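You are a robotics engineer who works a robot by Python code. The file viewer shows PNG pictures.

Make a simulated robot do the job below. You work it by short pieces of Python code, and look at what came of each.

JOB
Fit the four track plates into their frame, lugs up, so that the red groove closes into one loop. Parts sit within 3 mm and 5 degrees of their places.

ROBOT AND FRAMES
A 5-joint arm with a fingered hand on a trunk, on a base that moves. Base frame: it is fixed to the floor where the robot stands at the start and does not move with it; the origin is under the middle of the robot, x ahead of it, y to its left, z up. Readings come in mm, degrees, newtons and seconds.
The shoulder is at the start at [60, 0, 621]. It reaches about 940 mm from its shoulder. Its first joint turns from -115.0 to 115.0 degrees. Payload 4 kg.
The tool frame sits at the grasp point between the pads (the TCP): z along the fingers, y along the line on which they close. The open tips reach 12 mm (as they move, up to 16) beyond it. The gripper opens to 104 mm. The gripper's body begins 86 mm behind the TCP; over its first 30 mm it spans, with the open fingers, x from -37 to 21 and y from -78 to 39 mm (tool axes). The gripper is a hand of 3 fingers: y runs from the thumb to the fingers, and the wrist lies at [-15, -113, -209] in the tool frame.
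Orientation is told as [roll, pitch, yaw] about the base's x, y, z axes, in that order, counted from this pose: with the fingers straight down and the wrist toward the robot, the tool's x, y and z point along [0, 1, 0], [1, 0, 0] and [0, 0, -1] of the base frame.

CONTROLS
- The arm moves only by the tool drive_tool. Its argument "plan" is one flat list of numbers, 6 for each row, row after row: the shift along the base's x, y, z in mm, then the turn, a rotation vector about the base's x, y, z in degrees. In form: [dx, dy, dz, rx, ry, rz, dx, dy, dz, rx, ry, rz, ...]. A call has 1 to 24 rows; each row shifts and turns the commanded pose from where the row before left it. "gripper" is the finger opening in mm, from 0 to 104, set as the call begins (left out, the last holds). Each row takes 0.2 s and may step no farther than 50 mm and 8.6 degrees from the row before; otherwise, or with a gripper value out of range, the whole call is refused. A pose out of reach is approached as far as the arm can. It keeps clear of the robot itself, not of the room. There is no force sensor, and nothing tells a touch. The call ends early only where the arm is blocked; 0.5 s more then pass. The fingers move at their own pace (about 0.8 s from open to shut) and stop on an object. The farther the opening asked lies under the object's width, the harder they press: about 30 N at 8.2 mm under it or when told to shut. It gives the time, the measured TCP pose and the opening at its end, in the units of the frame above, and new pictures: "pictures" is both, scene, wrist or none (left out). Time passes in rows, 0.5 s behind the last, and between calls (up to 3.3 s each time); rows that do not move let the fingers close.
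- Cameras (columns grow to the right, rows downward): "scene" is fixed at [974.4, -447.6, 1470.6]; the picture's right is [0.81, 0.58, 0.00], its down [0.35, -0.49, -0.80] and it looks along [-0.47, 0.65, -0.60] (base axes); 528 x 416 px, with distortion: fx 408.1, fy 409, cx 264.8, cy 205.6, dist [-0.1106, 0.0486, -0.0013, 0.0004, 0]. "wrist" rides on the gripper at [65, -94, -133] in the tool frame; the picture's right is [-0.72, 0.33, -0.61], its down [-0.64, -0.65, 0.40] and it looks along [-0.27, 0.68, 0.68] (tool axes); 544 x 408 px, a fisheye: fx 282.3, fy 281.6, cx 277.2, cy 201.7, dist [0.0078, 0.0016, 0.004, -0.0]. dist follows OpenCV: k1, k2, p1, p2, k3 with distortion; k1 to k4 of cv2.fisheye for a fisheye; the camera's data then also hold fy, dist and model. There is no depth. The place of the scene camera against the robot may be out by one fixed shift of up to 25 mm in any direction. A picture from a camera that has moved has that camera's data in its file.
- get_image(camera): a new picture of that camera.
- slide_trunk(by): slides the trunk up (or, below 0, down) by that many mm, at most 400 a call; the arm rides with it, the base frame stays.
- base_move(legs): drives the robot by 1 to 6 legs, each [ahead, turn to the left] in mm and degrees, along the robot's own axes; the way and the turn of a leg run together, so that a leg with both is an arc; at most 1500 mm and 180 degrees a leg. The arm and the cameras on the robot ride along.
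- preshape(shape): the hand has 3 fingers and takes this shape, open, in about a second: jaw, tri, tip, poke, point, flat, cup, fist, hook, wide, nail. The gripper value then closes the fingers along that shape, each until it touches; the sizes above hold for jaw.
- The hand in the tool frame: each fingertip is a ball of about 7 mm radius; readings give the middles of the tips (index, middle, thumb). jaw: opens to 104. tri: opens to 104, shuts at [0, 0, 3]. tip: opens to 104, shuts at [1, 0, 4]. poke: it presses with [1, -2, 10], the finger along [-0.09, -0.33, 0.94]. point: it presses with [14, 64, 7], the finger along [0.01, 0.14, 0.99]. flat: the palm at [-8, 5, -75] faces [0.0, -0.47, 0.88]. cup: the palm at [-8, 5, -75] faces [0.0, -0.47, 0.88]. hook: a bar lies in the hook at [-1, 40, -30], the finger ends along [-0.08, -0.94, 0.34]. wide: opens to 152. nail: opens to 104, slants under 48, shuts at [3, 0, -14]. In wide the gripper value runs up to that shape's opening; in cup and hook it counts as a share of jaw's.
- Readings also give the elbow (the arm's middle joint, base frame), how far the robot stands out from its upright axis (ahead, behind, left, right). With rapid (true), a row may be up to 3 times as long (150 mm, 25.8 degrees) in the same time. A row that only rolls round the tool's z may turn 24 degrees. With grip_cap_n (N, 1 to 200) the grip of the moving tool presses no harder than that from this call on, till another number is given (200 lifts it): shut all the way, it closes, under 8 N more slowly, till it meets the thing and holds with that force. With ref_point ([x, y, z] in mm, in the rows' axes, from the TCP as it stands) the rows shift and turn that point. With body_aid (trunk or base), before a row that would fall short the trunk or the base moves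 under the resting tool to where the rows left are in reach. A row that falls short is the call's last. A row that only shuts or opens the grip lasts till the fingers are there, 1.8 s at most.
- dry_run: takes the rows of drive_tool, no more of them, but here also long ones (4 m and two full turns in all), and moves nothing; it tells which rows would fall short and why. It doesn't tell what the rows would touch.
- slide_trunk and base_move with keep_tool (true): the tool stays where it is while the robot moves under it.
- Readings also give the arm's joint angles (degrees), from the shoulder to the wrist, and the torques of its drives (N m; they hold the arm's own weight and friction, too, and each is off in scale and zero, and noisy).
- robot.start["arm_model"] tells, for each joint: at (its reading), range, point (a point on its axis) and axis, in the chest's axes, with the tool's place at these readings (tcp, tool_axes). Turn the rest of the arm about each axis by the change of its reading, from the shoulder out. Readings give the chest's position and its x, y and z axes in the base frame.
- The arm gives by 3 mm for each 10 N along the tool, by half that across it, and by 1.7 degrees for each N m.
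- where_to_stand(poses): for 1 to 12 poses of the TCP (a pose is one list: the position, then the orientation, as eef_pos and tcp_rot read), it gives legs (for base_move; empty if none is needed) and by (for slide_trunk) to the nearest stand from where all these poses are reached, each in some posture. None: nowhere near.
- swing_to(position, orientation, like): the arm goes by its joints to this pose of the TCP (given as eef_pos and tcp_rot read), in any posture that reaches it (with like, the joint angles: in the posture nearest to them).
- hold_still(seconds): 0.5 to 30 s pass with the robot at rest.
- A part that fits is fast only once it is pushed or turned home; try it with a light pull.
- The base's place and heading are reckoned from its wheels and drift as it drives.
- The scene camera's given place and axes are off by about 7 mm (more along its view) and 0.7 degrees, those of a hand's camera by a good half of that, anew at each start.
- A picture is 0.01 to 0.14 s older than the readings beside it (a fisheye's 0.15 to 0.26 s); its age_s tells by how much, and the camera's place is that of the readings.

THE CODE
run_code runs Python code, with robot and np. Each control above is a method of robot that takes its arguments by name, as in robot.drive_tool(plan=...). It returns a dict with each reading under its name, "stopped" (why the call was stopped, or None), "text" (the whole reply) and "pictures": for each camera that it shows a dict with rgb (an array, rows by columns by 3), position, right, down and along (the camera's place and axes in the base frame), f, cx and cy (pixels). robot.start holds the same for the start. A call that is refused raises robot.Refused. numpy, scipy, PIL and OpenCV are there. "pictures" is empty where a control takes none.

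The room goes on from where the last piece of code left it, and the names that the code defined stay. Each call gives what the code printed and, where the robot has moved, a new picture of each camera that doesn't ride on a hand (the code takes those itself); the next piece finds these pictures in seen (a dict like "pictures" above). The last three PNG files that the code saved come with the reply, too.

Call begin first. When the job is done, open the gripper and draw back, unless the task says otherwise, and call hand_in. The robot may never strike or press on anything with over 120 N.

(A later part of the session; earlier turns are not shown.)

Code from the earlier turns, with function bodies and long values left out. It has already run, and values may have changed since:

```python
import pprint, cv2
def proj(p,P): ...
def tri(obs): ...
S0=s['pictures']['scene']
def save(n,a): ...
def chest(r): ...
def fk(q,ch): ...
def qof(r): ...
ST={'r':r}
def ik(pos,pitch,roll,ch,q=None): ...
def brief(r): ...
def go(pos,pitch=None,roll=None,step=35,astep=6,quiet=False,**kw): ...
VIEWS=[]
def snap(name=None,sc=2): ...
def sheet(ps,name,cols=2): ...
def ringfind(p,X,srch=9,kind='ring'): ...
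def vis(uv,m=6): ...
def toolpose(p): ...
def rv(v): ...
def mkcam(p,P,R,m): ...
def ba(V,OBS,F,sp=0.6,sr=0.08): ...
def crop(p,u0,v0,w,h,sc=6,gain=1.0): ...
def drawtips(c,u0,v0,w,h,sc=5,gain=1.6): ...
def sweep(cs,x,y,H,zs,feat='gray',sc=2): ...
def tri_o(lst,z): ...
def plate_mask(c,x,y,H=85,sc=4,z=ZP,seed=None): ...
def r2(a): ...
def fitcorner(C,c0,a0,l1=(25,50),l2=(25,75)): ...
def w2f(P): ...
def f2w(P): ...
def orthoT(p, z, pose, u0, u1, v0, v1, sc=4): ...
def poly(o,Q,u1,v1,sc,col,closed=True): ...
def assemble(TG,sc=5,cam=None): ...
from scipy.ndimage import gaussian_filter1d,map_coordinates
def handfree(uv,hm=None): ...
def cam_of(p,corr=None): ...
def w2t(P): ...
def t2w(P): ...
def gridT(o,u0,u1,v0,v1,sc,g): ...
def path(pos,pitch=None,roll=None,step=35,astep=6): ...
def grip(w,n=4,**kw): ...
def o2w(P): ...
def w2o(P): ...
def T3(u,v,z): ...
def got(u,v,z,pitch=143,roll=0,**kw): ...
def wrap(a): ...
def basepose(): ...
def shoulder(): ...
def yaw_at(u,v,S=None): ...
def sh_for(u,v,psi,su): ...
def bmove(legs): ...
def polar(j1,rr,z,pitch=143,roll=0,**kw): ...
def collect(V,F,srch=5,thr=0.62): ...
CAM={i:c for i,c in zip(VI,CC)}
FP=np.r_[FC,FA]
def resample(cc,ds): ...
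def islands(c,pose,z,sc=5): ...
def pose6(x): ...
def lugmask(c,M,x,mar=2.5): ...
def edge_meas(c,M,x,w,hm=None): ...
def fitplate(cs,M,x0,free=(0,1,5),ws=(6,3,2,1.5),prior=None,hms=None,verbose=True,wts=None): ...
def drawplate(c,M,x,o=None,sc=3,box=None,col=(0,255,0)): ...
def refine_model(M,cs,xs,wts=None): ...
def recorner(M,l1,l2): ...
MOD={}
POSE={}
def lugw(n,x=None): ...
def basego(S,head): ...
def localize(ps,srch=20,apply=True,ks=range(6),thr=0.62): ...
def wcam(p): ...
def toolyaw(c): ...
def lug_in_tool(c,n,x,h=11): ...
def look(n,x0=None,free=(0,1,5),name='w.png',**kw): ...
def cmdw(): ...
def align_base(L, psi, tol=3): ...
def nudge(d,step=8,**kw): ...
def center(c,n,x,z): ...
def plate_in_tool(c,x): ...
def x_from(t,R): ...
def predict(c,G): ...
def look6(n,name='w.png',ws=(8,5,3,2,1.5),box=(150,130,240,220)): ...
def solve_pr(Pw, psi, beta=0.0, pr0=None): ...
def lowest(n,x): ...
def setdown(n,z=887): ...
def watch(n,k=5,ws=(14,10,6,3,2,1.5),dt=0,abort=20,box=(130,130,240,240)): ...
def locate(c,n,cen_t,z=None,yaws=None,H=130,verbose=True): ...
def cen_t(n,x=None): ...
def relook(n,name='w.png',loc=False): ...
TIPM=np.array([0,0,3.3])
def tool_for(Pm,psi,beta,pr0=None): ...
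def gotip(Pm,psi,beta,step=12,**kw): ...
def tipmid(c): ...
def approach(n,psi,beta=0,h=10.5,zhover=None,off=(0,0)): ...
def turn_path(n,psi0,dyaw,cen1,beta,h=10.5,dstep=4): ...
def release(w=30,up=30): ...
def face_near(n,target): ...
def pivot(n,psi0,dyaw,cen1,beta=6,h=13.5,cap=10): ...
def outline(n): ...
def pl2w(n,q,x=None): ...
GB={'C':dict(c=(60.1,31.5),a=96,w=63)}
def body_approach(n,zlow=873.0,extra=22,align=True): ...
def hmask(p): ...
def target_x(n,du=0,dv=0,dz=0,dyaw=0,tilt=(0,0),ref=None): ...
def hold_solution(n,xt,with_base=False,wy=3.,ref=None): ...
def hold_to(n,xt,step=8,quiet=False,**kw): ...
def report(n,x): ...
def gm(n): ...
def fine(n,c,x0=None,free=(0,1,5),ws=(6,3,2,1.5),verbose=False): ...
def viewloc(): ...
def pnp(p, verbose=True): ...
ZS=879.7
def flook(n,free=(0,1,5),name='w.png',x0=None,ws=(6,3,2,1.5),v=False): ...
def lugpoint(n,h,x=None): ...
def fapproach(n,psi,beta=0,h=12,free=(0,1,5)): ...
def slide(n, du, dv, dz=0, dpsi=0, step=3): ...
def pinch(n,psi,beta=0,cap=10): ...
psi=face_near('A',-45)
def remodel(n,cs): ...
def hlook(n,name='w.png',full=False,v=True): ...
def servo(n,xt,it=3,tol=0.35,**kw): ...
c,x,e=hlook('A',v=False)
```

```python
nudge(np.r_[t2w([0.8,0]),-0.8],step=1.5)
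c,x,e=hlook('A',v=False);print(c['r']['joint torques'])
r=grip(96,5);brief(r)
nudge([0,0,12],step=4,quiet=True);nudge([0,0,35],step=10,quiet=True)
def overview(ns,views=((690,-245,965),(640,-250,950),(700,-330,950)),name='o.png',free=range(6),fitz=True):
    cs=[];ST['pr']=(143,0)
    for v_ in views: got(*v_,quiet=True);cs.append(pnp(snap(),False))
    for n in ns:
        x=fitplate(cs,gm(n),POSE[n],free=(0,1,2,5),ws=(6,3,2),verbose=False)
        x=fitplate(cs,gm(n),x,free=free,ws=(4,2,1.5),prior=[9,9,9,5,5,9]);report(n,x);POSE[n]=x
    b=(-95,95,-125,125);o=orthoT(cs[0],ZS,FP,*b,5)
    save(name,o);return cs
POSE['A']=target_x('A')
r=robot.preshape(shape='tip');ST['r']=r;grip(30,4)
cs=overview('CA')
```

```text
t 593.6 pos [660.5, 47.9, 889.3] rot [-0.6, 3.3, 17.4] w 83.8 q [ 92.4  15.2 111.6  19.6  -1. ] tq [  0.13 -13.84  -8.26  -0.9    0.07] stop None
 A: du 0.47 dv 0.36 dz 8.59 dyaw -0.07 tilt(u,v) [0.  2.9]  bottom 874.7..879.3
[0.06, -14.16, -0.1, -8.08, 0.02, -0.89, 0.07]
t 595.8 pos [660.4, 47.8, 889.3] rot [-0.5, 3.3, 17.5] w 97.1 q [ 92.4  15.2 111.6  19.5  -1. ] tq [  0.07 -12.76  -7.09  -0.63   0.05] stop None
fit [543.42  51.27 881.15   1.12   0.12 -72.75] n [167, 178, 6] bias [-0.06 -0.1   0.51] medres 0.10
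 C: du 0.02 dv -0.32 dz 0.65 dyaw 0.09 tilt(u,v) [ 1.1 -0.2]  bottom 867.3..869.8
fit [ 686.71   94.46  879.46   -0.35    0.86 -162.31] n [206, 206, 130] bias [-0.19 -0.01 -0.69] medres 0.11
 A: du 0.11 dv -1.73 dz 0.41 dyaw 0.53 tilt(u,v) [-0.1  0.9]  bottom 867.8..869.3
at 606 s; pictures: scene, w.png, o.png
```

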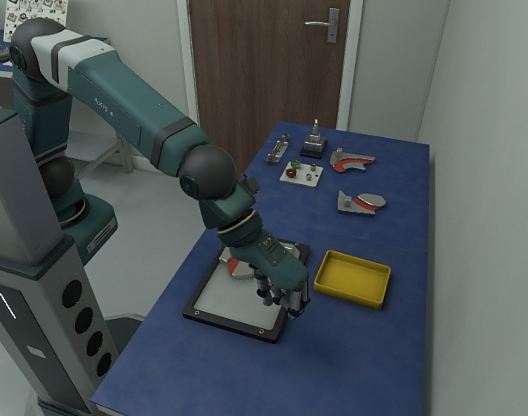

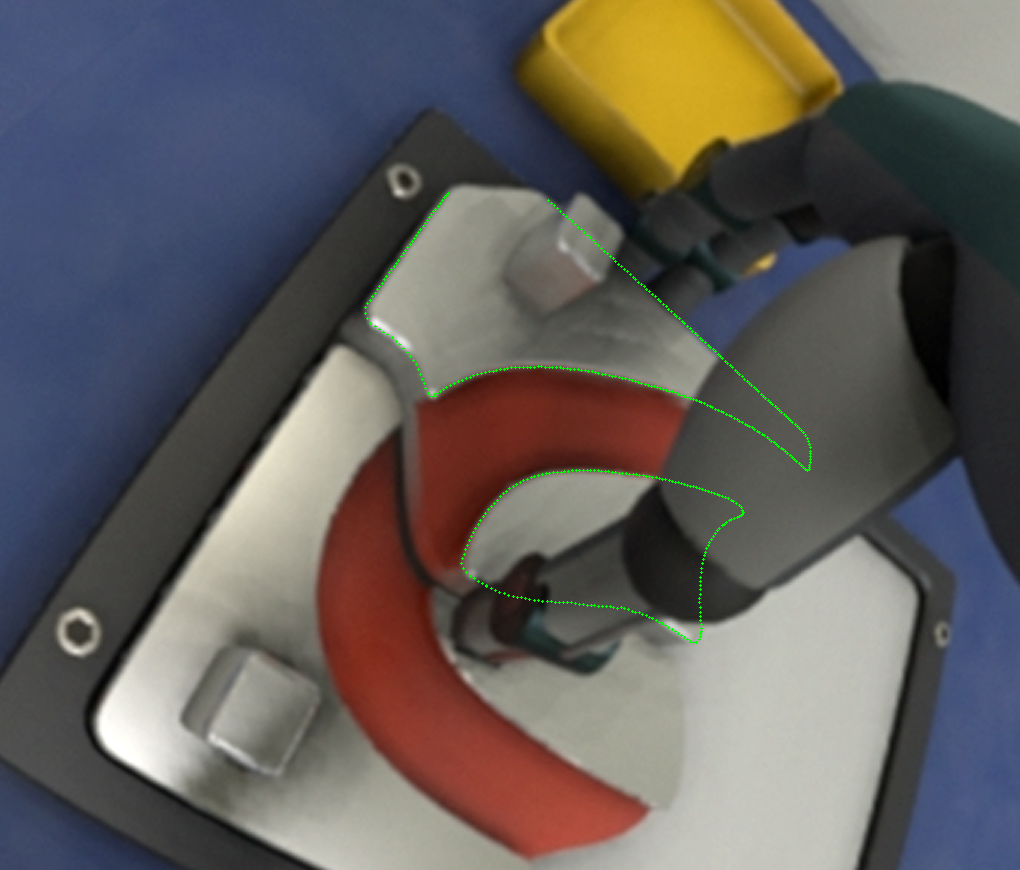

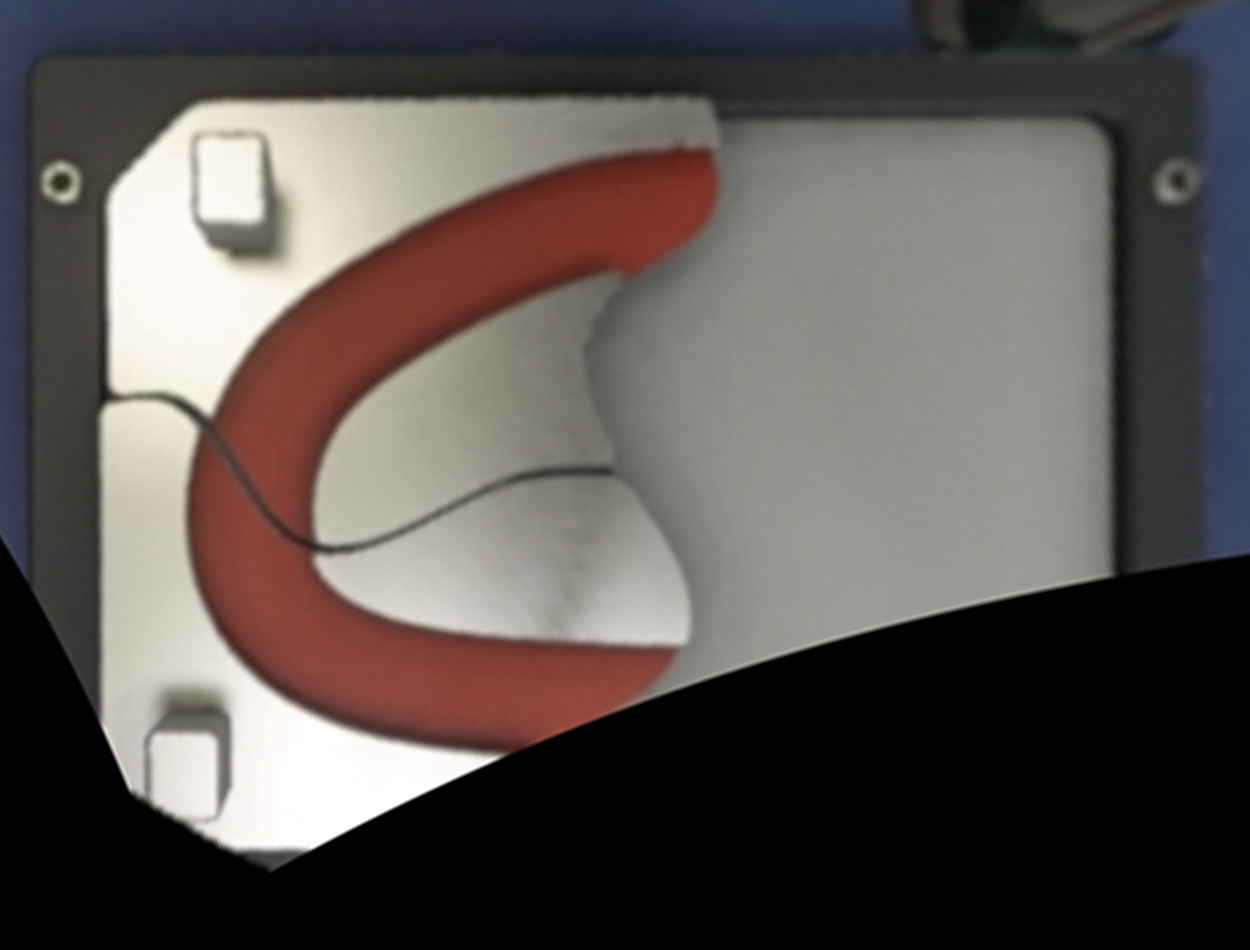

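```python
def flat(x): x=x.copy();x[2]=ZS;x[3:5]=0;return x
def lugpull(n,moves,psi=0,h=12,cap=9):
    l=lugpoint(n,h);grip(30,2)
    gotip(l+[0,0,45],psi,0,step=25,quiet=True);gotip(l+[0,0,24],psi,0,quiet=True)
    c=pnp(snap(),False);d=l-tipmid(c);d[2]=-24;nudge(d,quiet=True)
    c=pnp(snap(),False);print('tips-lug',w2t(tipmid(c)-l),tipmid(c)[2]-l[2])
    pinch(n,psi,cap=cap)
    for m in moves:
        slide(n,*m,step=1.5);r=grip(0,1);brief(r)
    p=snap();save('w0.png',crop(p,150,150,240,200,4,1.3))
    release(30,30)
POSE['A']=flat(POSE['A']);POSE['C']=flat(POSE['C'])
lugpull('A',[(0.8,3.2)])
cs=overview('CA',views=((660,-250,975),(690,-220,950),(600,-260,950)),free=(0,1,2,5))
```

```text
tips-lug [0.85 0.25] -0.5357910077618726
t 615.9 pos [674.7, 79.1, 894.6] rot [1.2, 0.1, 17.7] w 12.3 q [ 90.   17.2 109.1  16.8   1.9] tq [ -1.21 -14.48  -9.02  -1.36   0.18] stop None
fit [543.48  51.61 880.36   0.     0.   -72.98] n [178, 136, 178] bias [-0.04 -0.18  0.03] medres 0.12
 C: du -0.03 dv -0.18 dz 0.66 dyaw -0.14 tilt(u,v) [0. 0.]  bottom 868.7..868.7
fit [ 687.38   95.53  879.86    0.      0.   -162.93] n [206, 206, 206] bias [-0.1  -0.08  0.2 ] medres 0.10
 A: du 0.47 dv -0.53 dz 0.16 dyaw -0.09 tilt(u,v) [0. 0.]  bottom 868.2..868.2
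at 626 s; pictures: scene, w0.png, o.png
```

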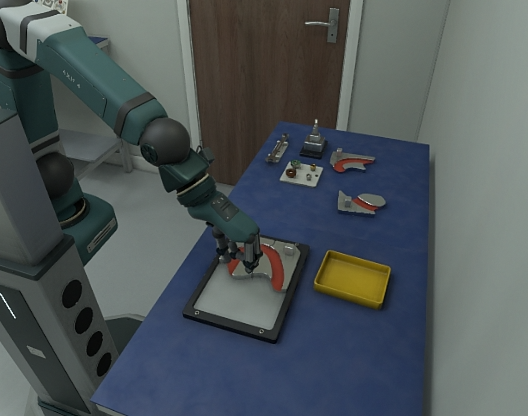

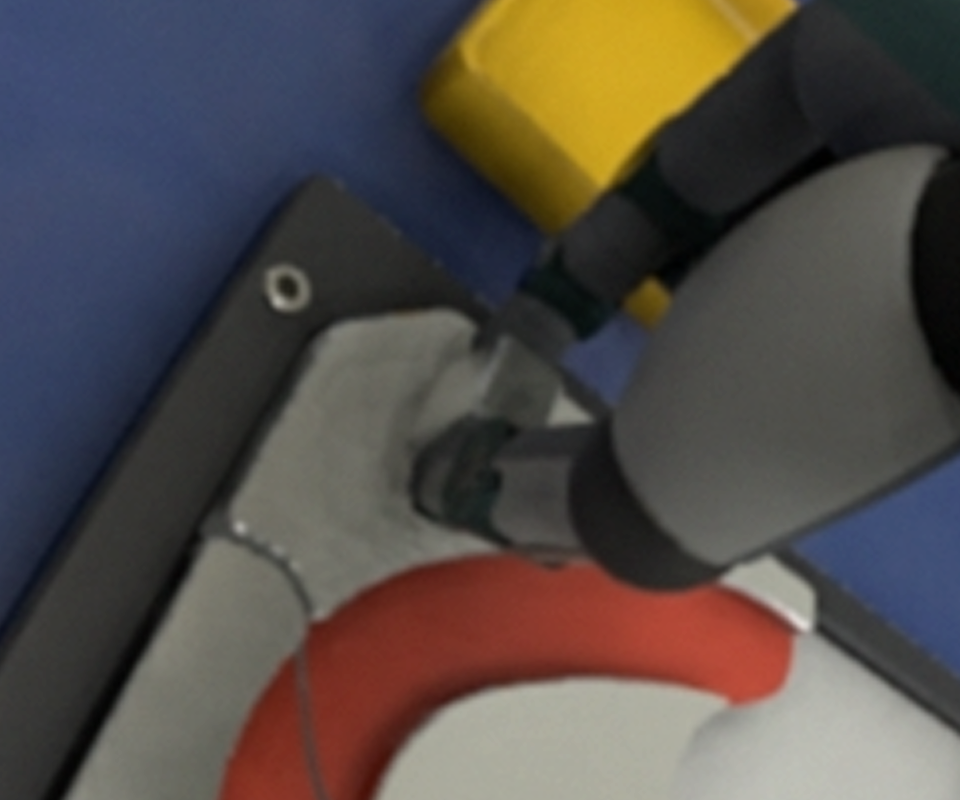

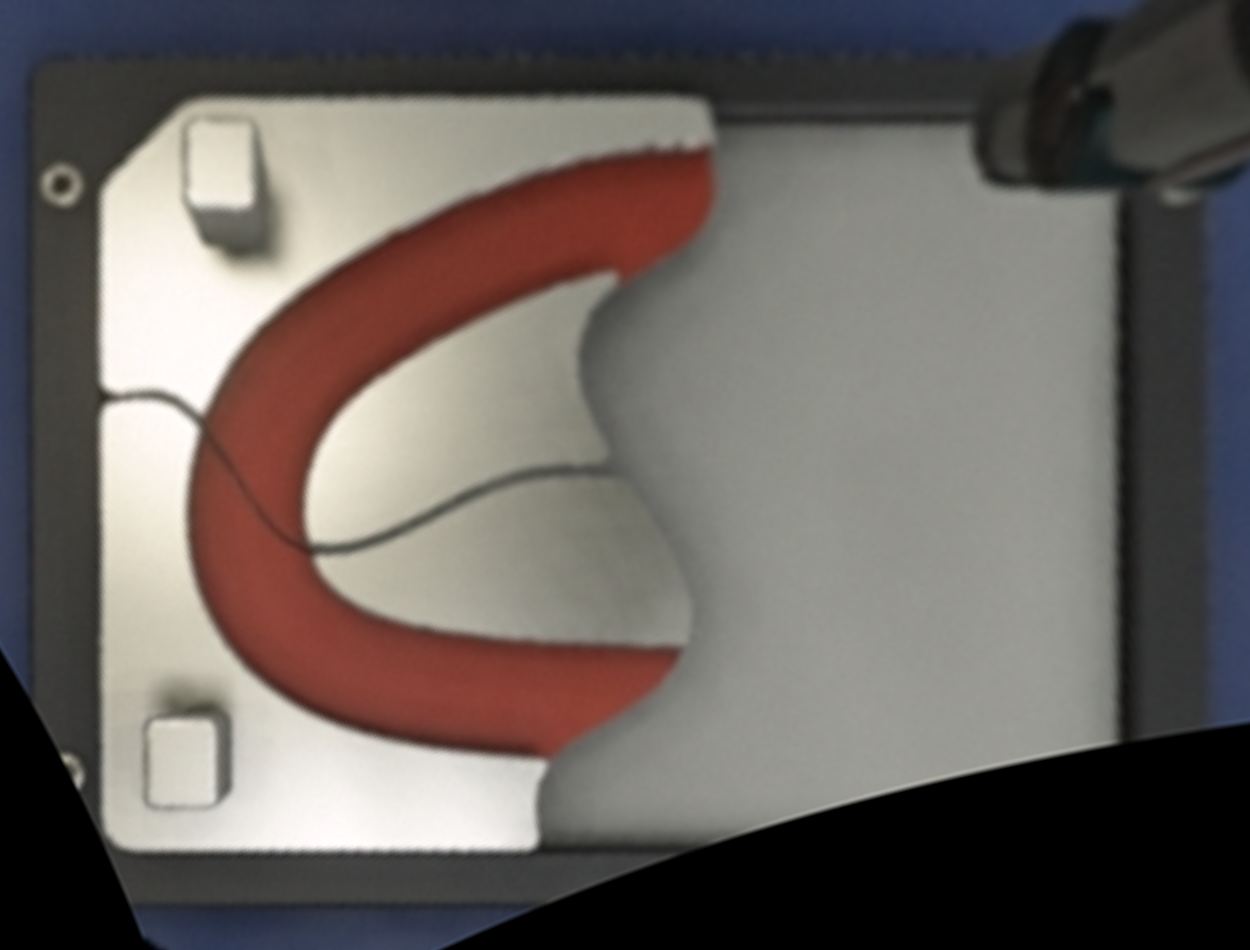

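```python
POSE['A']=flat(POSE['A']);POSE['C']=flat(POSE['C'])
print(shoulder())
got(760,20,965);c,x=relook('B',loc=True)
cs=[c]
got(800,0,945,quiet=True);cs.append(wcam(snap()))
got(820,40,935,quiet=True);cs.append(wcam(snap()))
remodel('B',cs)
psi=face_near('B',0);print(psi,yaw_at(*w2t(lugw('B'))),cen_t('B'))
print('tower',tri([(S0,(948/3,358/3)),(CAM[7],(30,172))]))
save('t.png',np.hstack([crop(CAM[7],0,150,100,120,6,1.3),crop(CAM[8],0,190,100,120,6,1.3)]))
```

```text
[ 106.81 -168.87]
t 628.3 pos [719.0, 259.6, 966.2] rot [0.0, 0.1, 32.6] w 30.7 q [76.6 32.9 72.9 37.4  0. ] tq [ -0.28 -18.13  -7.91  -0.71   0.09] stop None
code31:23: RuntimeWarning: Mean of empty slice.
  c0=corr.copy();m=A.mean(0)
numpy/_core/_methods.py:144: RuntimeWarning: invalid value encountered in scalar divide
  ret = ret.dtype.type(ret / rcount)
Traceback (most recent call last):
  File "code84", line 4, in <module>
    got(760,20,965);c,x=relook('B',loc=True)
                        ~~~~~~^^^^^^^^^^^^^^
  File "code57", line 28, in relook
    if loc: localize([p])
            ~~~~~~~~^^^^^
  File "code31", line 24, in localize
    so=least_squares(lambda x:np.r_[((A@r2(x[2]).T+x[:2]-B)*W).ravel(),(x[2]-ST['corr'][2])*0.2],corr,loss='soft_l1',f_scale=0.7);corr=so.x
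  File "code31", line 24, in <lambda>
    so=least_squares(lambda x:np.r_[((A@r2(x[2]).T+x[:2]-B)*W).ravel(),(x[2]-ST['corr'][2])*0.2],corr,loss='soft_l1',f_scale=0.7);corr=so.x
                                      ~^~~~~~~~~~~
ValueError: matmul: Input operand 1 has a mismatch in its core dimension 0, with gufunc signature (n?,k),(k,m?)->(n?,m?) (size 2 is different from 0)
at 629 s; pictures: scene
```

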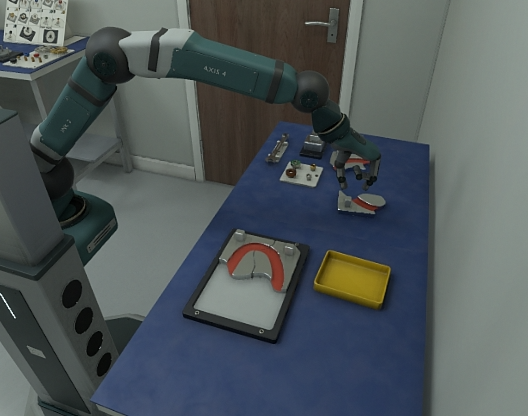

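```python
_localize=localize
def localize(ps,**kw):
    try: return _localize(ps,**kw)
    except ValueError: print('no landmarks');return ST['corr']
import warnings;warnings.simplefilter('ignore')
c,x=relook('B')
cs=[c]
got(800,0,945,quiet=True);cs.append(wcam(snap()))
got(820,40,935,quiet=True);cs.append(wcam(snap()))
remodel('B',cs)
psi=face_near('B',0);print(psi,yaw_at(*w2t(lugw('B'))),cen_t('B'))
X,res=tri([(S0,(948/3,358/3)),(CAM[7],(30,172))]);print('tower',w2t(X),X[2],res)
save('t.png',np.hstack([crop(CAM[7],0,150,100,120,6,1.3),crop(CAM[8],0,190,100,120,6,1.3)]))
```

```text
fit [682.4  258.55 871.7    0.     0.    25.05] n [462] bias [0.07] medres 0.13
 plate yaw 7.9 centre [774.5   93.27] lug [746.68  70.45] tool yaw 14.9
model change rms 0.15
model change rms 0.02
(array([0.05, 0.08]), np.float64(0.07465638947018474), np.float64(0.078445888372849))
fit [682.41 258.64 871.7    0.     0.    25.13] n [460] bias [0.14] medres 0.06
fit [682.5  258.35 871.7    0.     0.    25.04] n [463] bias [-0.03] medres 0.07
fit [682.95 258.54 871.7    0.     0.    25.2 ] n [465] bias [-0.09] medres 0.09
7.962789903789954 19.23611615384347 [774.64  93.23]
tower [607.08 302.64] 997.2409311413252 [array([ 0.7, -0.1]), array([-1.8,  2.2])]
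at 632 s; pictures: scene, w.png, t.png
```

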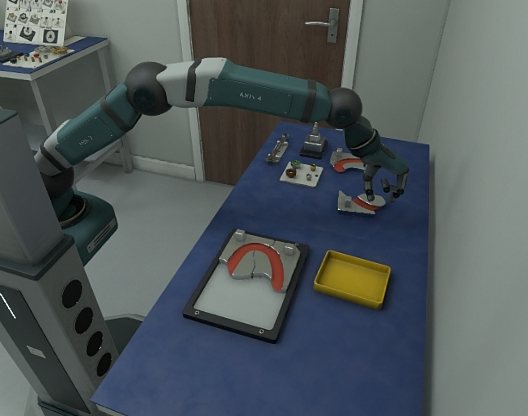

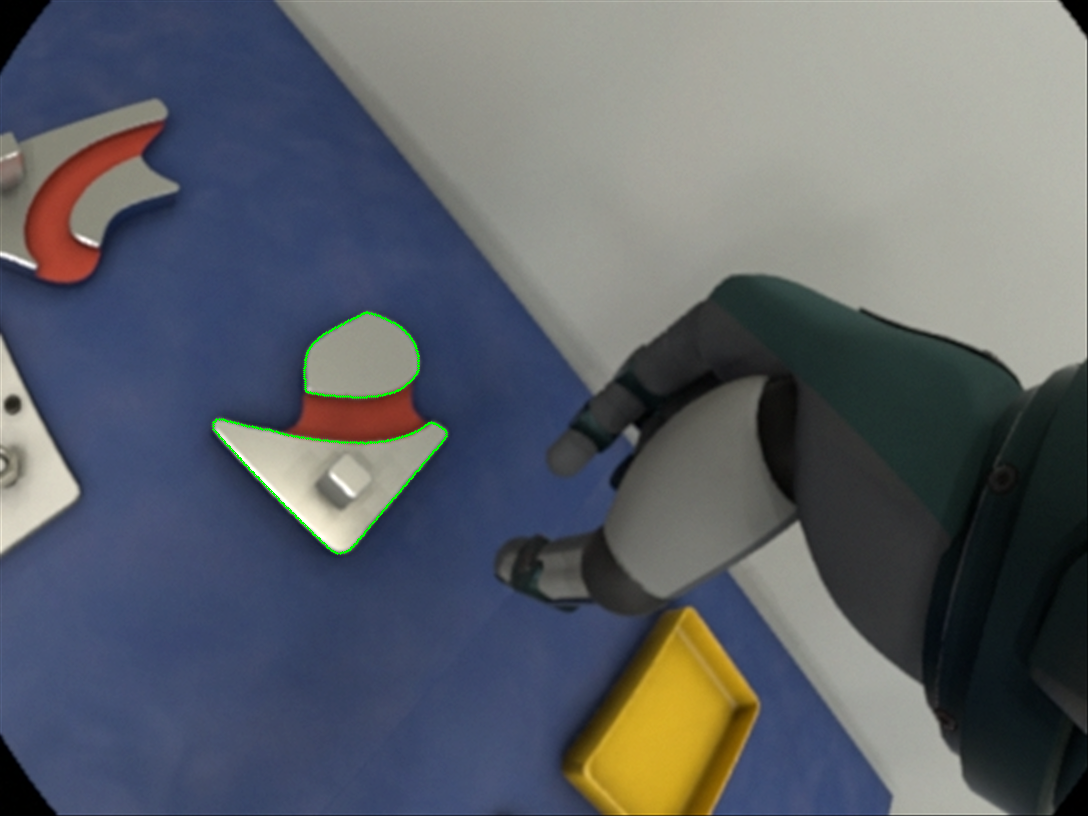

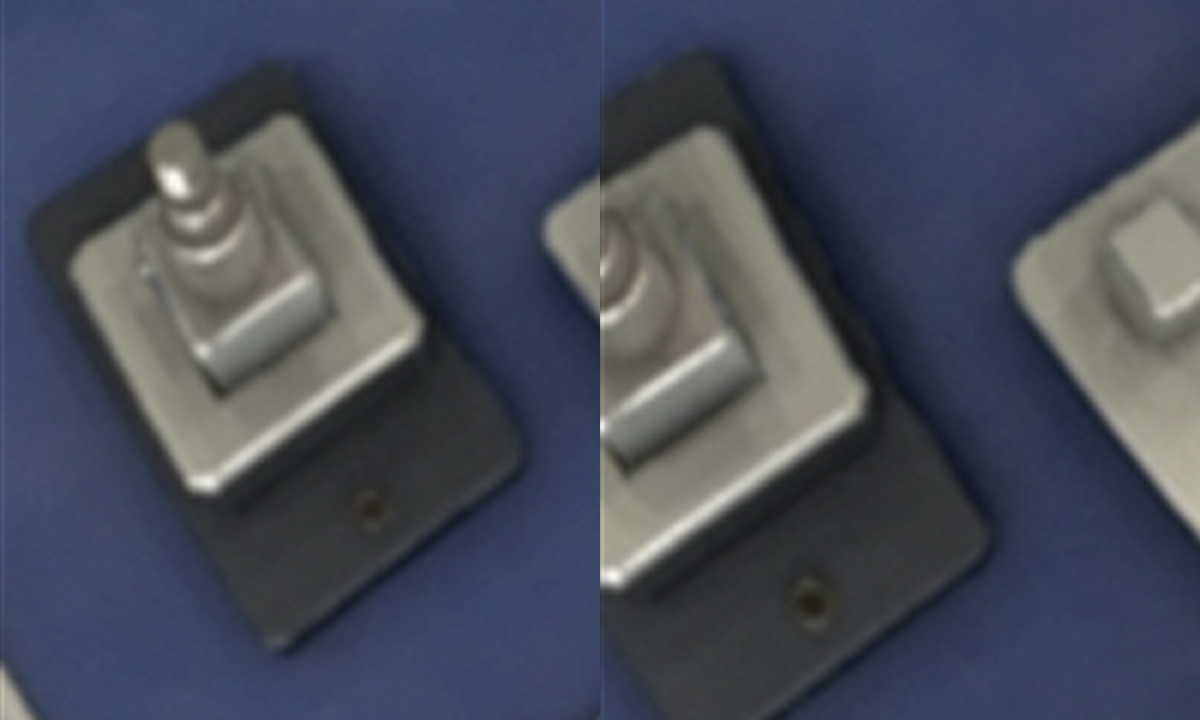

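```python
got(760,50,945,quiet=True)
c,x=pivot('B',psi,52,(640,15),beta=5,h=13.5)
```

```text
fit [682.75 258.3  871.7    0.     0.    25.  ] n [368] bias [0.07] medres 0.13
 plate yaw 7.8 centre [774.81  92.89] lug [746.96  70.09] tool yaw 8.2
fit [682.37 258.7  871.7    0.     0.    25.1 ] n [355] bias [0.16] medres 0.14
 TCP(table) [745.81  69.8  887.85] tool yaw 8.19 plate yaw 7.94 lug in tool [0.07 1.41 5.09]
 tips-lug (table) [-1.2  -0.46 12.89]
 t 641.0 yaw 7.3 rel -0.9 tilt(about y,x) [-0.1  0.1] lug [ 0.8 -1.4  4.2] w 8.9 tips [ 1.1 10.4  3.6] [ -8.4  -3.6 -59.3] [ -0.9 -12.9   3. ] low 860.8
t 645.4 pos [615.6, 183.7, 887.5] rot [-38.0, 5.2, 77.6] w 8.5 q [ 73.7  14.3 119.5  -0.9 -56.8] tq [  0.43 -12.33  -7.25  -0.71  -0.01] stop None
 t 646.4 yaw 49.6 rel -10.2 tilt(about y,x) [-0.7  0.1] lug [ 2.  -0.8  2.9] w 8.5 tips [ 1.3 10.8  4.1] [ -7.1  -2.  -58.7] [  1.2 -11.    2.7] low 861.0
fit [631.04 139.92 871.7    0.     0.    67.29] n [420] bias [0.18] medres 0.18
 plate yaw 50.1 centre [646.46  13.78] lug [641.2  -21.82] tool yaw 59.9
at 650 s; pictures: scene, w.png
```

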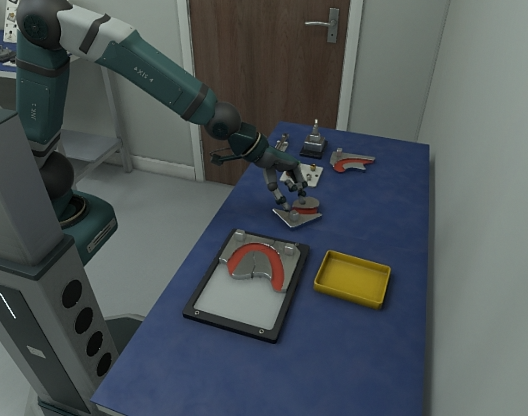

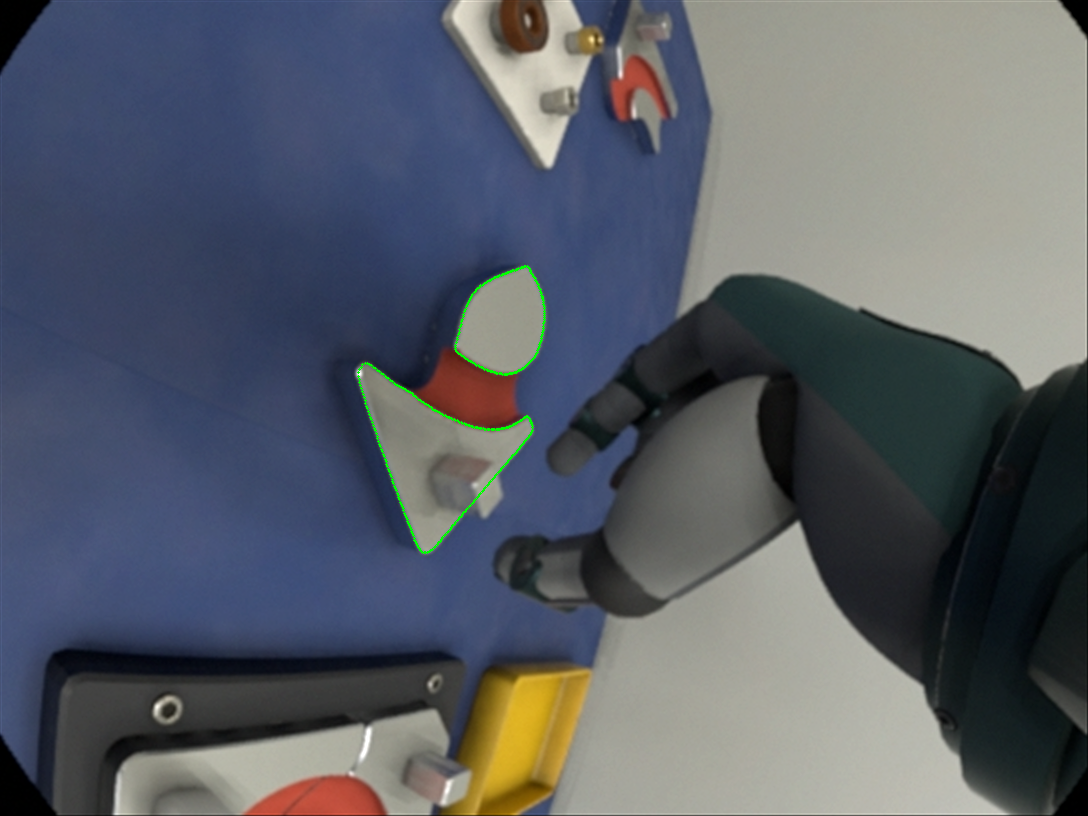

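```python
nudge([0,0,30],quiet=True);ST['pr']=(143,0)
got(640,-120,975)
bmove([[170,0]])
got(620,-10,975,quiet=True);c,x=relook('B',None,loc=True)
psi=face_near('B',-45);print(psi,yaw_at(*w2t(lugw('B'))))
c,x=pivot('B',psi+1,49,(630,20),beta=5,h=13.5)
```

```text
t 654.2 pos [648.8, 89.6, 974.3] rot [0.0, 0.1, 21.4] w 31.7 q [ 87.8   8.5 106.8  27.8   0.1] tq [  0.53 -11.25  -7.87  -0.76   0.04] stop None
base [[170, 0]] -> [105.24 -61.25  91.45] stop None
loc [-3.68 -4.66 -0.61] shift at marks [-1.6   3.46] marks [3, 4, 5] res [[-0.0, 0.0], [-0.0, 0.0], [0.0, -0.0]]
fit [631.29 139.88 871.7    0.     0.    67.17] n [421] bias [-0.13] medres 0.16
 plate yaw 50.0 centre [646.82  13.67] lug [641.49 -21.92] tool yaw -2.7
-39.99236193040929 -4.19420222737088
fit [631.53 140.38 871.7    0.     0.    67.17] n [402] bias [-0.26] medres 0.23
 plate yaw 50.0 centre [647.19  14.08] lug [641.86 -21.51] tool yaw -39.2
fit [630.76 140.04 871.7    0.     0.    66.95] n [391] bias [-0.31] medres 0.21
 TCP(table) [641.34 -23.2  889.04] tool yaw -39.11 plate yaw 49.79 lug in tool [-1.75 -0.59  6.27]
 tips-lug (table) [ 0.88 -0.32 14.37]
 t 665.9 yaw 50.9 rel 0.0 tilt(about y,x) [-0.1 -1.3] lug [-0.9  0.6  5.5] w 12.8 tips [ 0.7 12.8  3.8] [ -8.9  -3.5 -57.8] [ -0.1 -12.6   3.4] low 859.0
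t 668.8 pos [628.8, 197.2, 890.0] rot [-7.7, 4.9, 27.5] w 12.6 q [ 93.2  18.5 106.6  22.1 -14.3] tq [ -0.25 -13.01  -7.04  -0.48  -0.02] stop None
 t 669.8 yaw 89.3 rel -10.3 tilt(about y,x) [-0.1 -0.6] lug [0.2 1.8 7. ] w 12.5 tips [ 0.3 12.5  4. ] [ -9.3  -2.8 -59.1] [  1.  -12.7   3.2] low 858.9
fit [654.94 171.06 871.7    0.     0.   106.25] n [409] bias [-0.17] medres 0.26
 plate yaw 89.1 centre [636.3   23.14] lug [654.6   -7.85] tool yaw 9.7
at 673 s; pictures: scene, w.png
```

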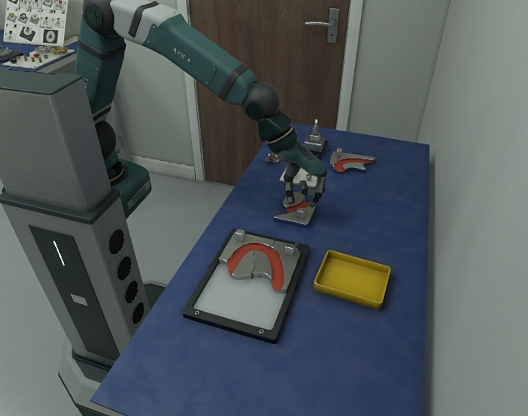

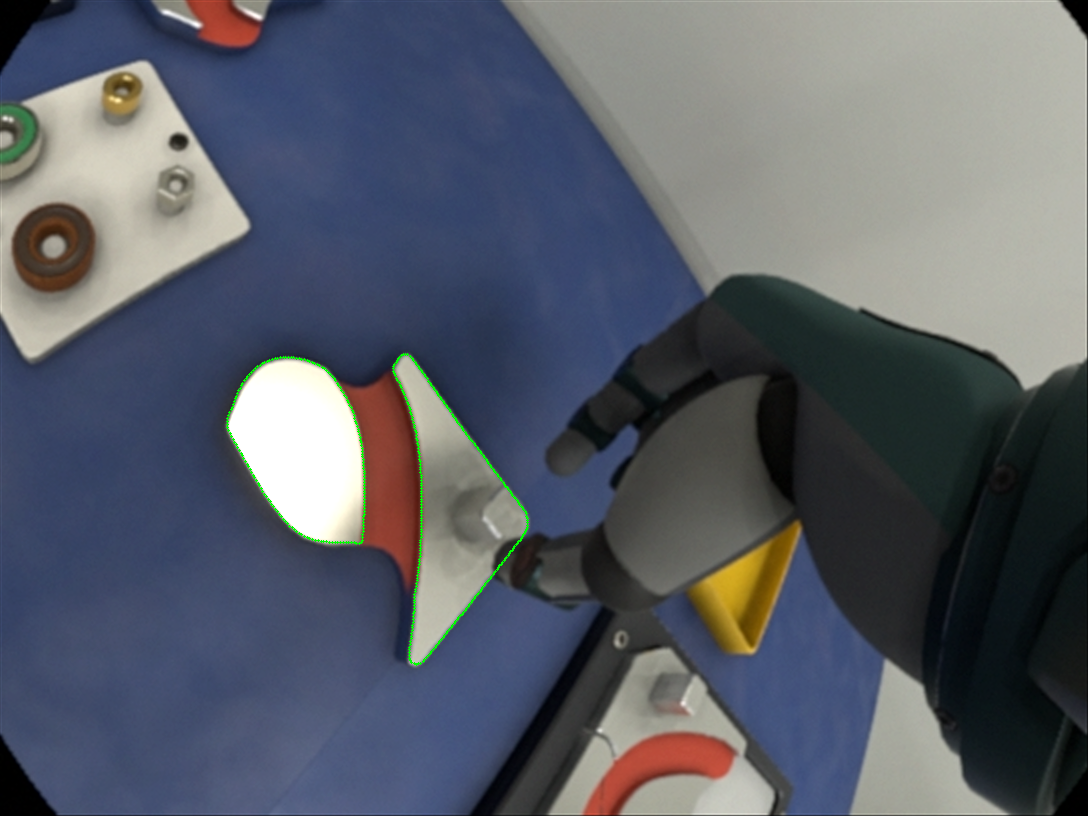

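```python
GB['B']=dict(c=(60.9,39.3),a=-95,w=79)
ST['pr']=(143,0);got(640,20,960,quiet=True)
r=robot.preshape(shape='tri');ST['r']=r
c,x=body_approach('B',zlow=873.3,extra=20)
```

```text
grip at [637.93  31.72] psi -5.91503858637472
drive 69.63748002636467 r 538.012369539705
base [[69.6, 0.0]] -> [103.32  10.89  91.47] stop None
yaw now -5.774968200442137 want -5.91503858637472
loc [-4.42 -3.32 -0.73] shift at marks [0.04 0.18] marks [4, 5] res [[-0.0, 0.0], [0.0, -0.0]]
fit [654.31 169.36 871.7    0.     0.   105.85] n [334] bias [0.03] medres 0.26
 plate yaw 88.7 centre [635.57  21.98] lug [653.65  -9.14] tool yaw -6.0
fit [654.77 168.32 871.7    0.     0.   105.96] n [358] bias [0.02] medres 0.27
 TCP(table) [638.06  28.24 913.24] tool yaw -6.37 plate yaw 88.80 lug in tool [-36.66  19.93  30.38]
fit [655.24 168.8  871.7    0.     0.   106.05] n [304] bias [0.04] medres 0.32
 TCP(table) [636.83  31.12 884.84] tool yaw -6.29 plate yaw 88.89 lug in tool [-38.99  21.87   1.89]
corr [  1.35  -1.19 -11.54]
t 683.2 pos [604.3, 226.8, 872.7] rot [0.2, 0.2, 11.5] w 97.6 q [ 97.5  16.6 114.1  12.5   0.3] tq [  0.18 -13.07  -7.09  -0.72   0.05] stop None
fit [654.55 169.11 871.7    0.     0.   105.96] n [294] bias [0.01] medres 0.30
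 TCP(table) [638.55  29.07 873.32] tool yaw -6.40 plate yaw 88.80 lug in tool [-36.59  19.4   -9.52]
[[8.3, 56.7, 4.4], [-9.7, 57.2, 4.8], [-0.3, -57.0, 2.1]]
at 684 s; pictures: scene, w.png
```

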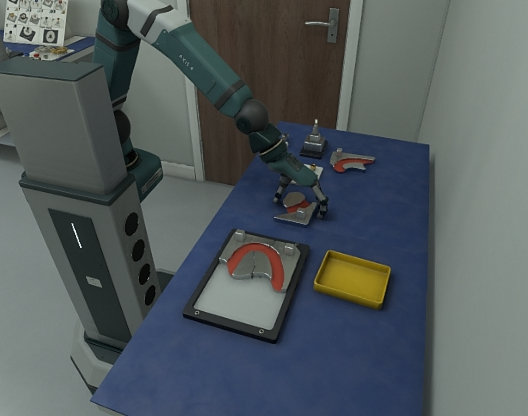

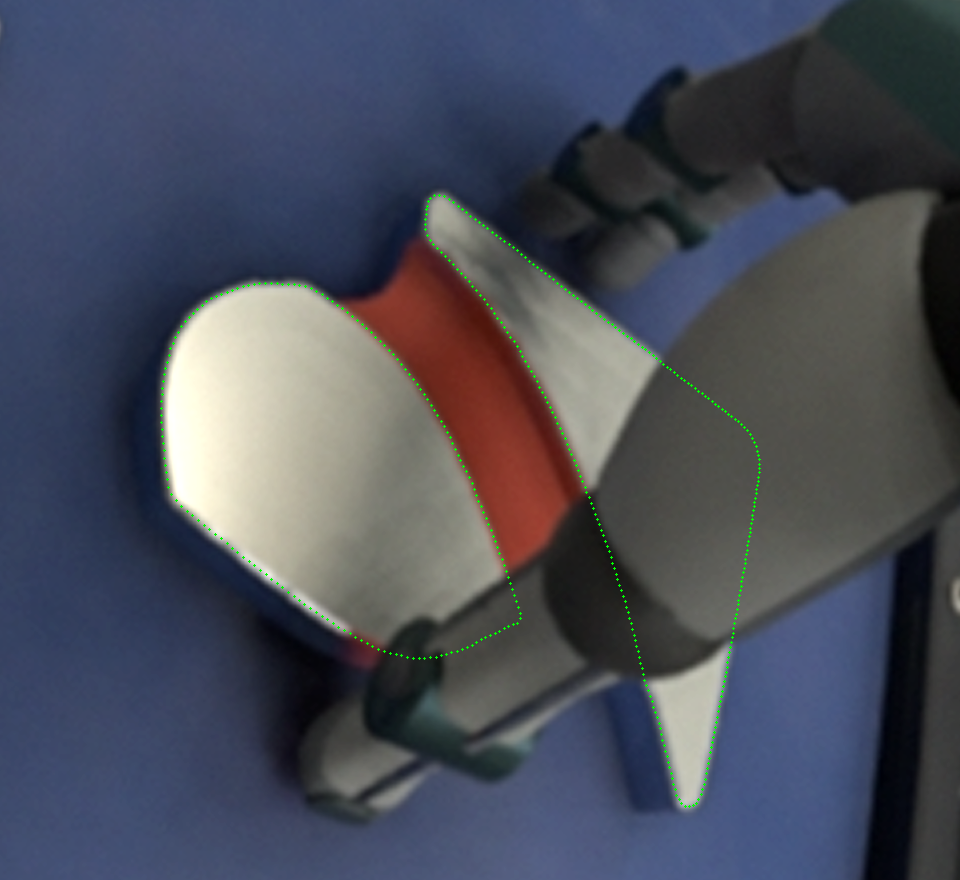

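```python
nudge([0,0,-0.4],quiet=True)
r=grip(86,2);r=grip(0,5,grip_cap_n=12);c,x=watch('B',2,box=(150,140,240,240))
for dz in (5,9):
    nudge([0,0,dz],step=3,quiet=True);c,x=watch('B',2,box=(150,140,240,240))
```

```text
t 687.8 yaw 88.2 rel 4.6 tilt(about y,x) [2.3 1. ] lug [-36.2  18.5 -10.3] w 72.1 tips [ 7.5 43.1  3.7] [-9.5 43.2  4.2] [ -0.5 -43.6   3.2] low 859.7
 t 688.3 yaw 88.2 rel 4.6 tilt(about y,x) [2.4 1.1] lug [-36.   18.4 -10.3] w 72.2 tips [ 7.5 43.1  3.7] [-9.5 43.2  4.2] [  0.3 -44.4   2.7] low 859.7
 t 689.7 yaw 87.5 rel 3.8 tilt(about y,x) [5.2 0.8] lug [-36.3  18.1  -7.8] w 72.2 tips [ 7.5 43.1  3.7] [-9.5 43.2  4.2] [  1.  -43.5   3.4] low 860.0
 t 690.2 yaw 87.5 rel 3.8 tilt(about y,x) [5.2 0.8] lug [-36.4  18.2  -7.7] w 72.2 tips [ 7.5 43.1  3.7] [-9.5 43.2  4.2] [  1.  -43.5   3.4] low 859.8
 t 691.7 yaw 87.3 rel 3.7 tilt(about y,x) [5.  0.8] lug [-36.5  18.4  -7.8] w 70.8 tips [ 7.5 43.1  3.7] [-9.5 43.2  4.2] [  0.1 -43.2   3.6] low 870.1
 t 692.2 yaw 88.7 rel 5.1 tilt(about y,x) [5.5 0.9] lug [-36.7  19.2  -7.4] w 71.7 tips [ 9.4 43.3  3.7] [-8.4 44.   3.9] [ -0.8 -43.6   3.1] low 869.5
at 692 s; pictures: scene, w.png
```

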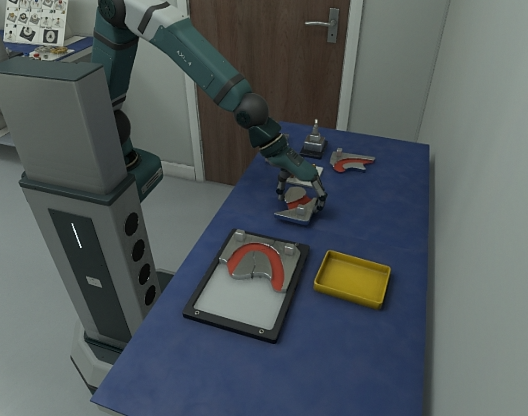

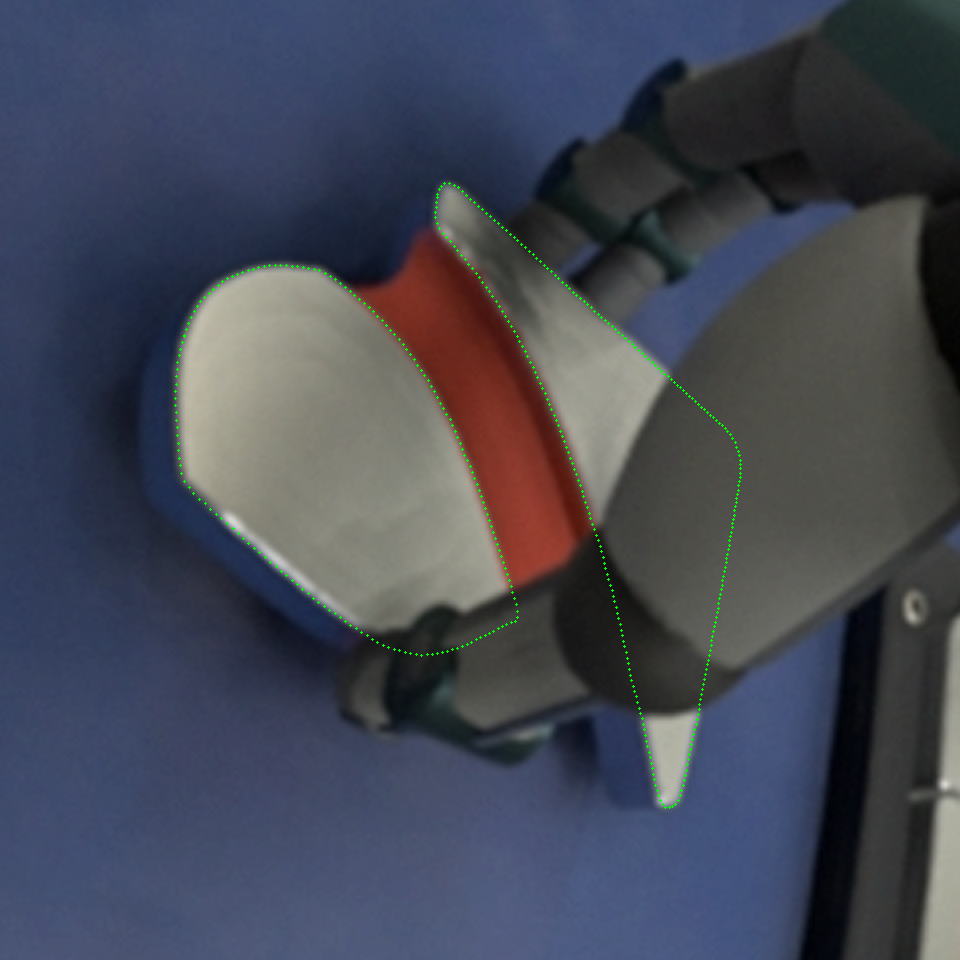

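```python
nudge([0,0,50],step=8,quiet=True)
c,x=watch('B',3,box=(150,140,240,240));G_B=ST['G']
so=hold_solution('B',target_x('B',0,0,8,0,(0,0)),True);print(so)
bmove([[so['d'],0]])
p=snap();localize([p])
c,x,e=hlook('B')
```

```text
t 694.4 yaw 87.6 rel 4.0 tilt(about y,x) [6.4 1.3] lug [-36.5  17.8  -7.3] w 71.8 tips [ 9.4 43.3  3.7] [-8.4 44.   3.9] [  0.9 -43.2   2.6] low 918.3
 t 694.9 yaw 87.7 rel 4.1 tilt(about y,x) [6.5 1.3] lug [-36.3  17.6  -7.6] w 71.8 tips [ 9.4 43.3  3.7] [-8.4 44.   3.9] [  0.9 -43.2   2.6] low 918.5
 t 695.4 yaw 87.6 rel 4.0 tilt(about y,x) [6.3 1.3] lug [-36.5  17.8  -7.3] w 71.8 tips [ 9.4 43.3  3.7] [-8.4 44.   3.9] [  0.9 -43.2   2.6] low 918.3
{'q': array([103.17,  16.52, 111.88,  12.99,  -9.93]), 'd': np.float64(-230.4925005297819), 'P': array([701.26, -48.37, 887.17]), 'pr': (np.float64(141.38060081698347), np.float64(-9.925415304274571)), 'err': array([-0., -0., -0.])}
base [[-230.5, 0.0]] -> [ 108.33 -218.52   91.29] stop None
loc [ -3.3  -10.07  -0.72] shift at marks [ 1.11 -6.67] marks [0, 3] res [[0.2, 0.1], [-0.2, -0.1]]
 pnp [0, 3] [-0.15  0.8  -0.4  -0.01  0.   -0.  ] res [-0.09  0.07  0.04 -0.07]
fit [717.34 -61.65 929.88   6.02   2.47  98.75] n [127] bias [-0.09] medres 0.30
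 B: du -9.38 dv 55.55 dz 56.73 dyaw -8.41 tilt(u,v) [6.5 0.6]  bottom 918.5..932.3
at 698 s; pictures: scene, w.png
```

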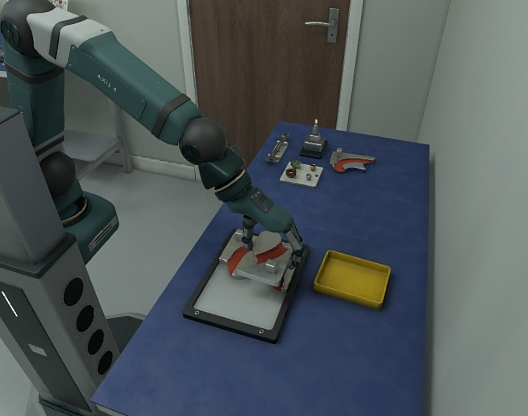

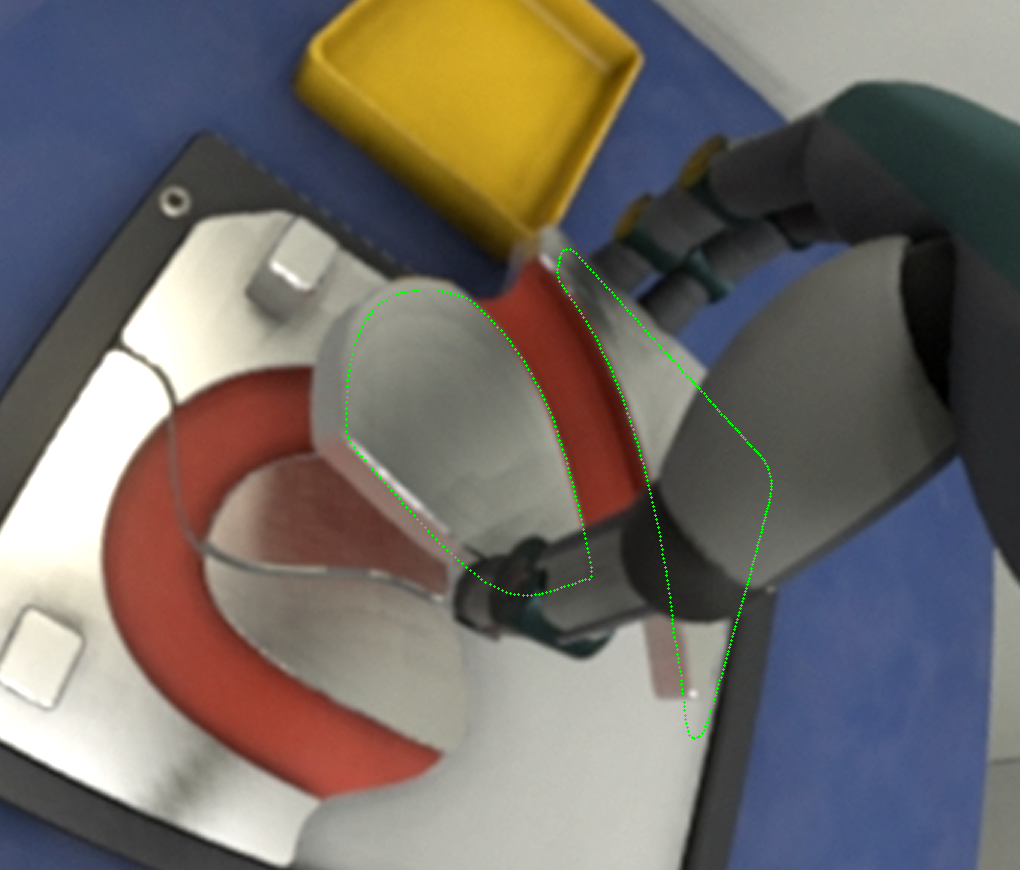

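```python
def edge_score(c,M,x):
    t,R=pose6(x);P=np.c_[M['P'],np.zeros(len(M['P']))]@R.T+t;N=np.c_[M['N'],np.zeros(len(M['P']))]@R.T
    a=proj(c,P-N*1.0);b=proj(c,P+N*1.0);ok=handfree(a,c['hm'])&handfree(b,c['hm'])
    va=np.array([map_coordinates(c['sm'][...,k],[a[:,1],a[:,0]],order=1) for k in range(3)]);vb=np.array([map_coordinates(c['sm'][...,k],[b[:,1],b[:,0]],order=1) for k in range(3)])
    d=np.where(M['groove'],np.clip(va[1]-vb[1],0,45),np.clip(abs(va-vb).max(0),0,30));return (d*ok).sum()
def search_hand(c,n,G):
    c['hm']=hmask(c);c['sm']=cv2.GaussianBlur(c['rgb'].astype(np.float32),(0,0),0.7);best=[]
    for ay in np.arange(-20,21,2.):
        for az in np.arange(-6,6.1,1.5):
            for ax in (-2,0,2):
                Rr=rv([ax,ay,az]);Gk=(Rr@(G[0]-TIPM)+TIPM,Rr@G[1]);best.append((edge_score(c,MOD[n],predict(c,Gk)),ax,ay,az,Gk))
    best.sort(key=lambda b:-b[0]);print([b[:4] for b in best[:3]]);return best[0][4]
Gk=search_hand(c,'B',G_B)
x=fitplate([c],MOD['B'],predict(c,Gk),free=range(6),ws=(3,2,1.5),prior=[2]*6);report('B',x);ST['G']=plate_in_tool(c,x)
print(c['r']['fingertips'],c['r']['grip_width'])
save('w.png',np.hstack([drawplate(c,MOD['B'],x,sc=4,box=(160,160,200,200)),crop(VIEWS[-3],160,160,200,200,4,1.3)]))
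```

```text
[(np.float32(6714.7256), 0, np.float64(0.0), np.float64(0.0)), (np.float32(6678.615), 0, np.float64(0.0), np.float64(1.5)), (np.float32(6673.301), 0, np.float64(-2.0), np.float64(1.5))]
fit [724.24 -55.37 932.65   2.87   0.54 101.44] n [201] bias [0.24] medres 0.19
 B: du -3.54 dv 58.37 dz 55.49 dyaw -5.72 tilt(u,v) [ 2.9 -0.3]  bottom 920.9..926.7
[[9.4, 43.3, 3.7], [-8.4, 44.0, 3.9], [0.1, -42.6, 3.3]] 71.8
at 698 s; pictures: w.png
```

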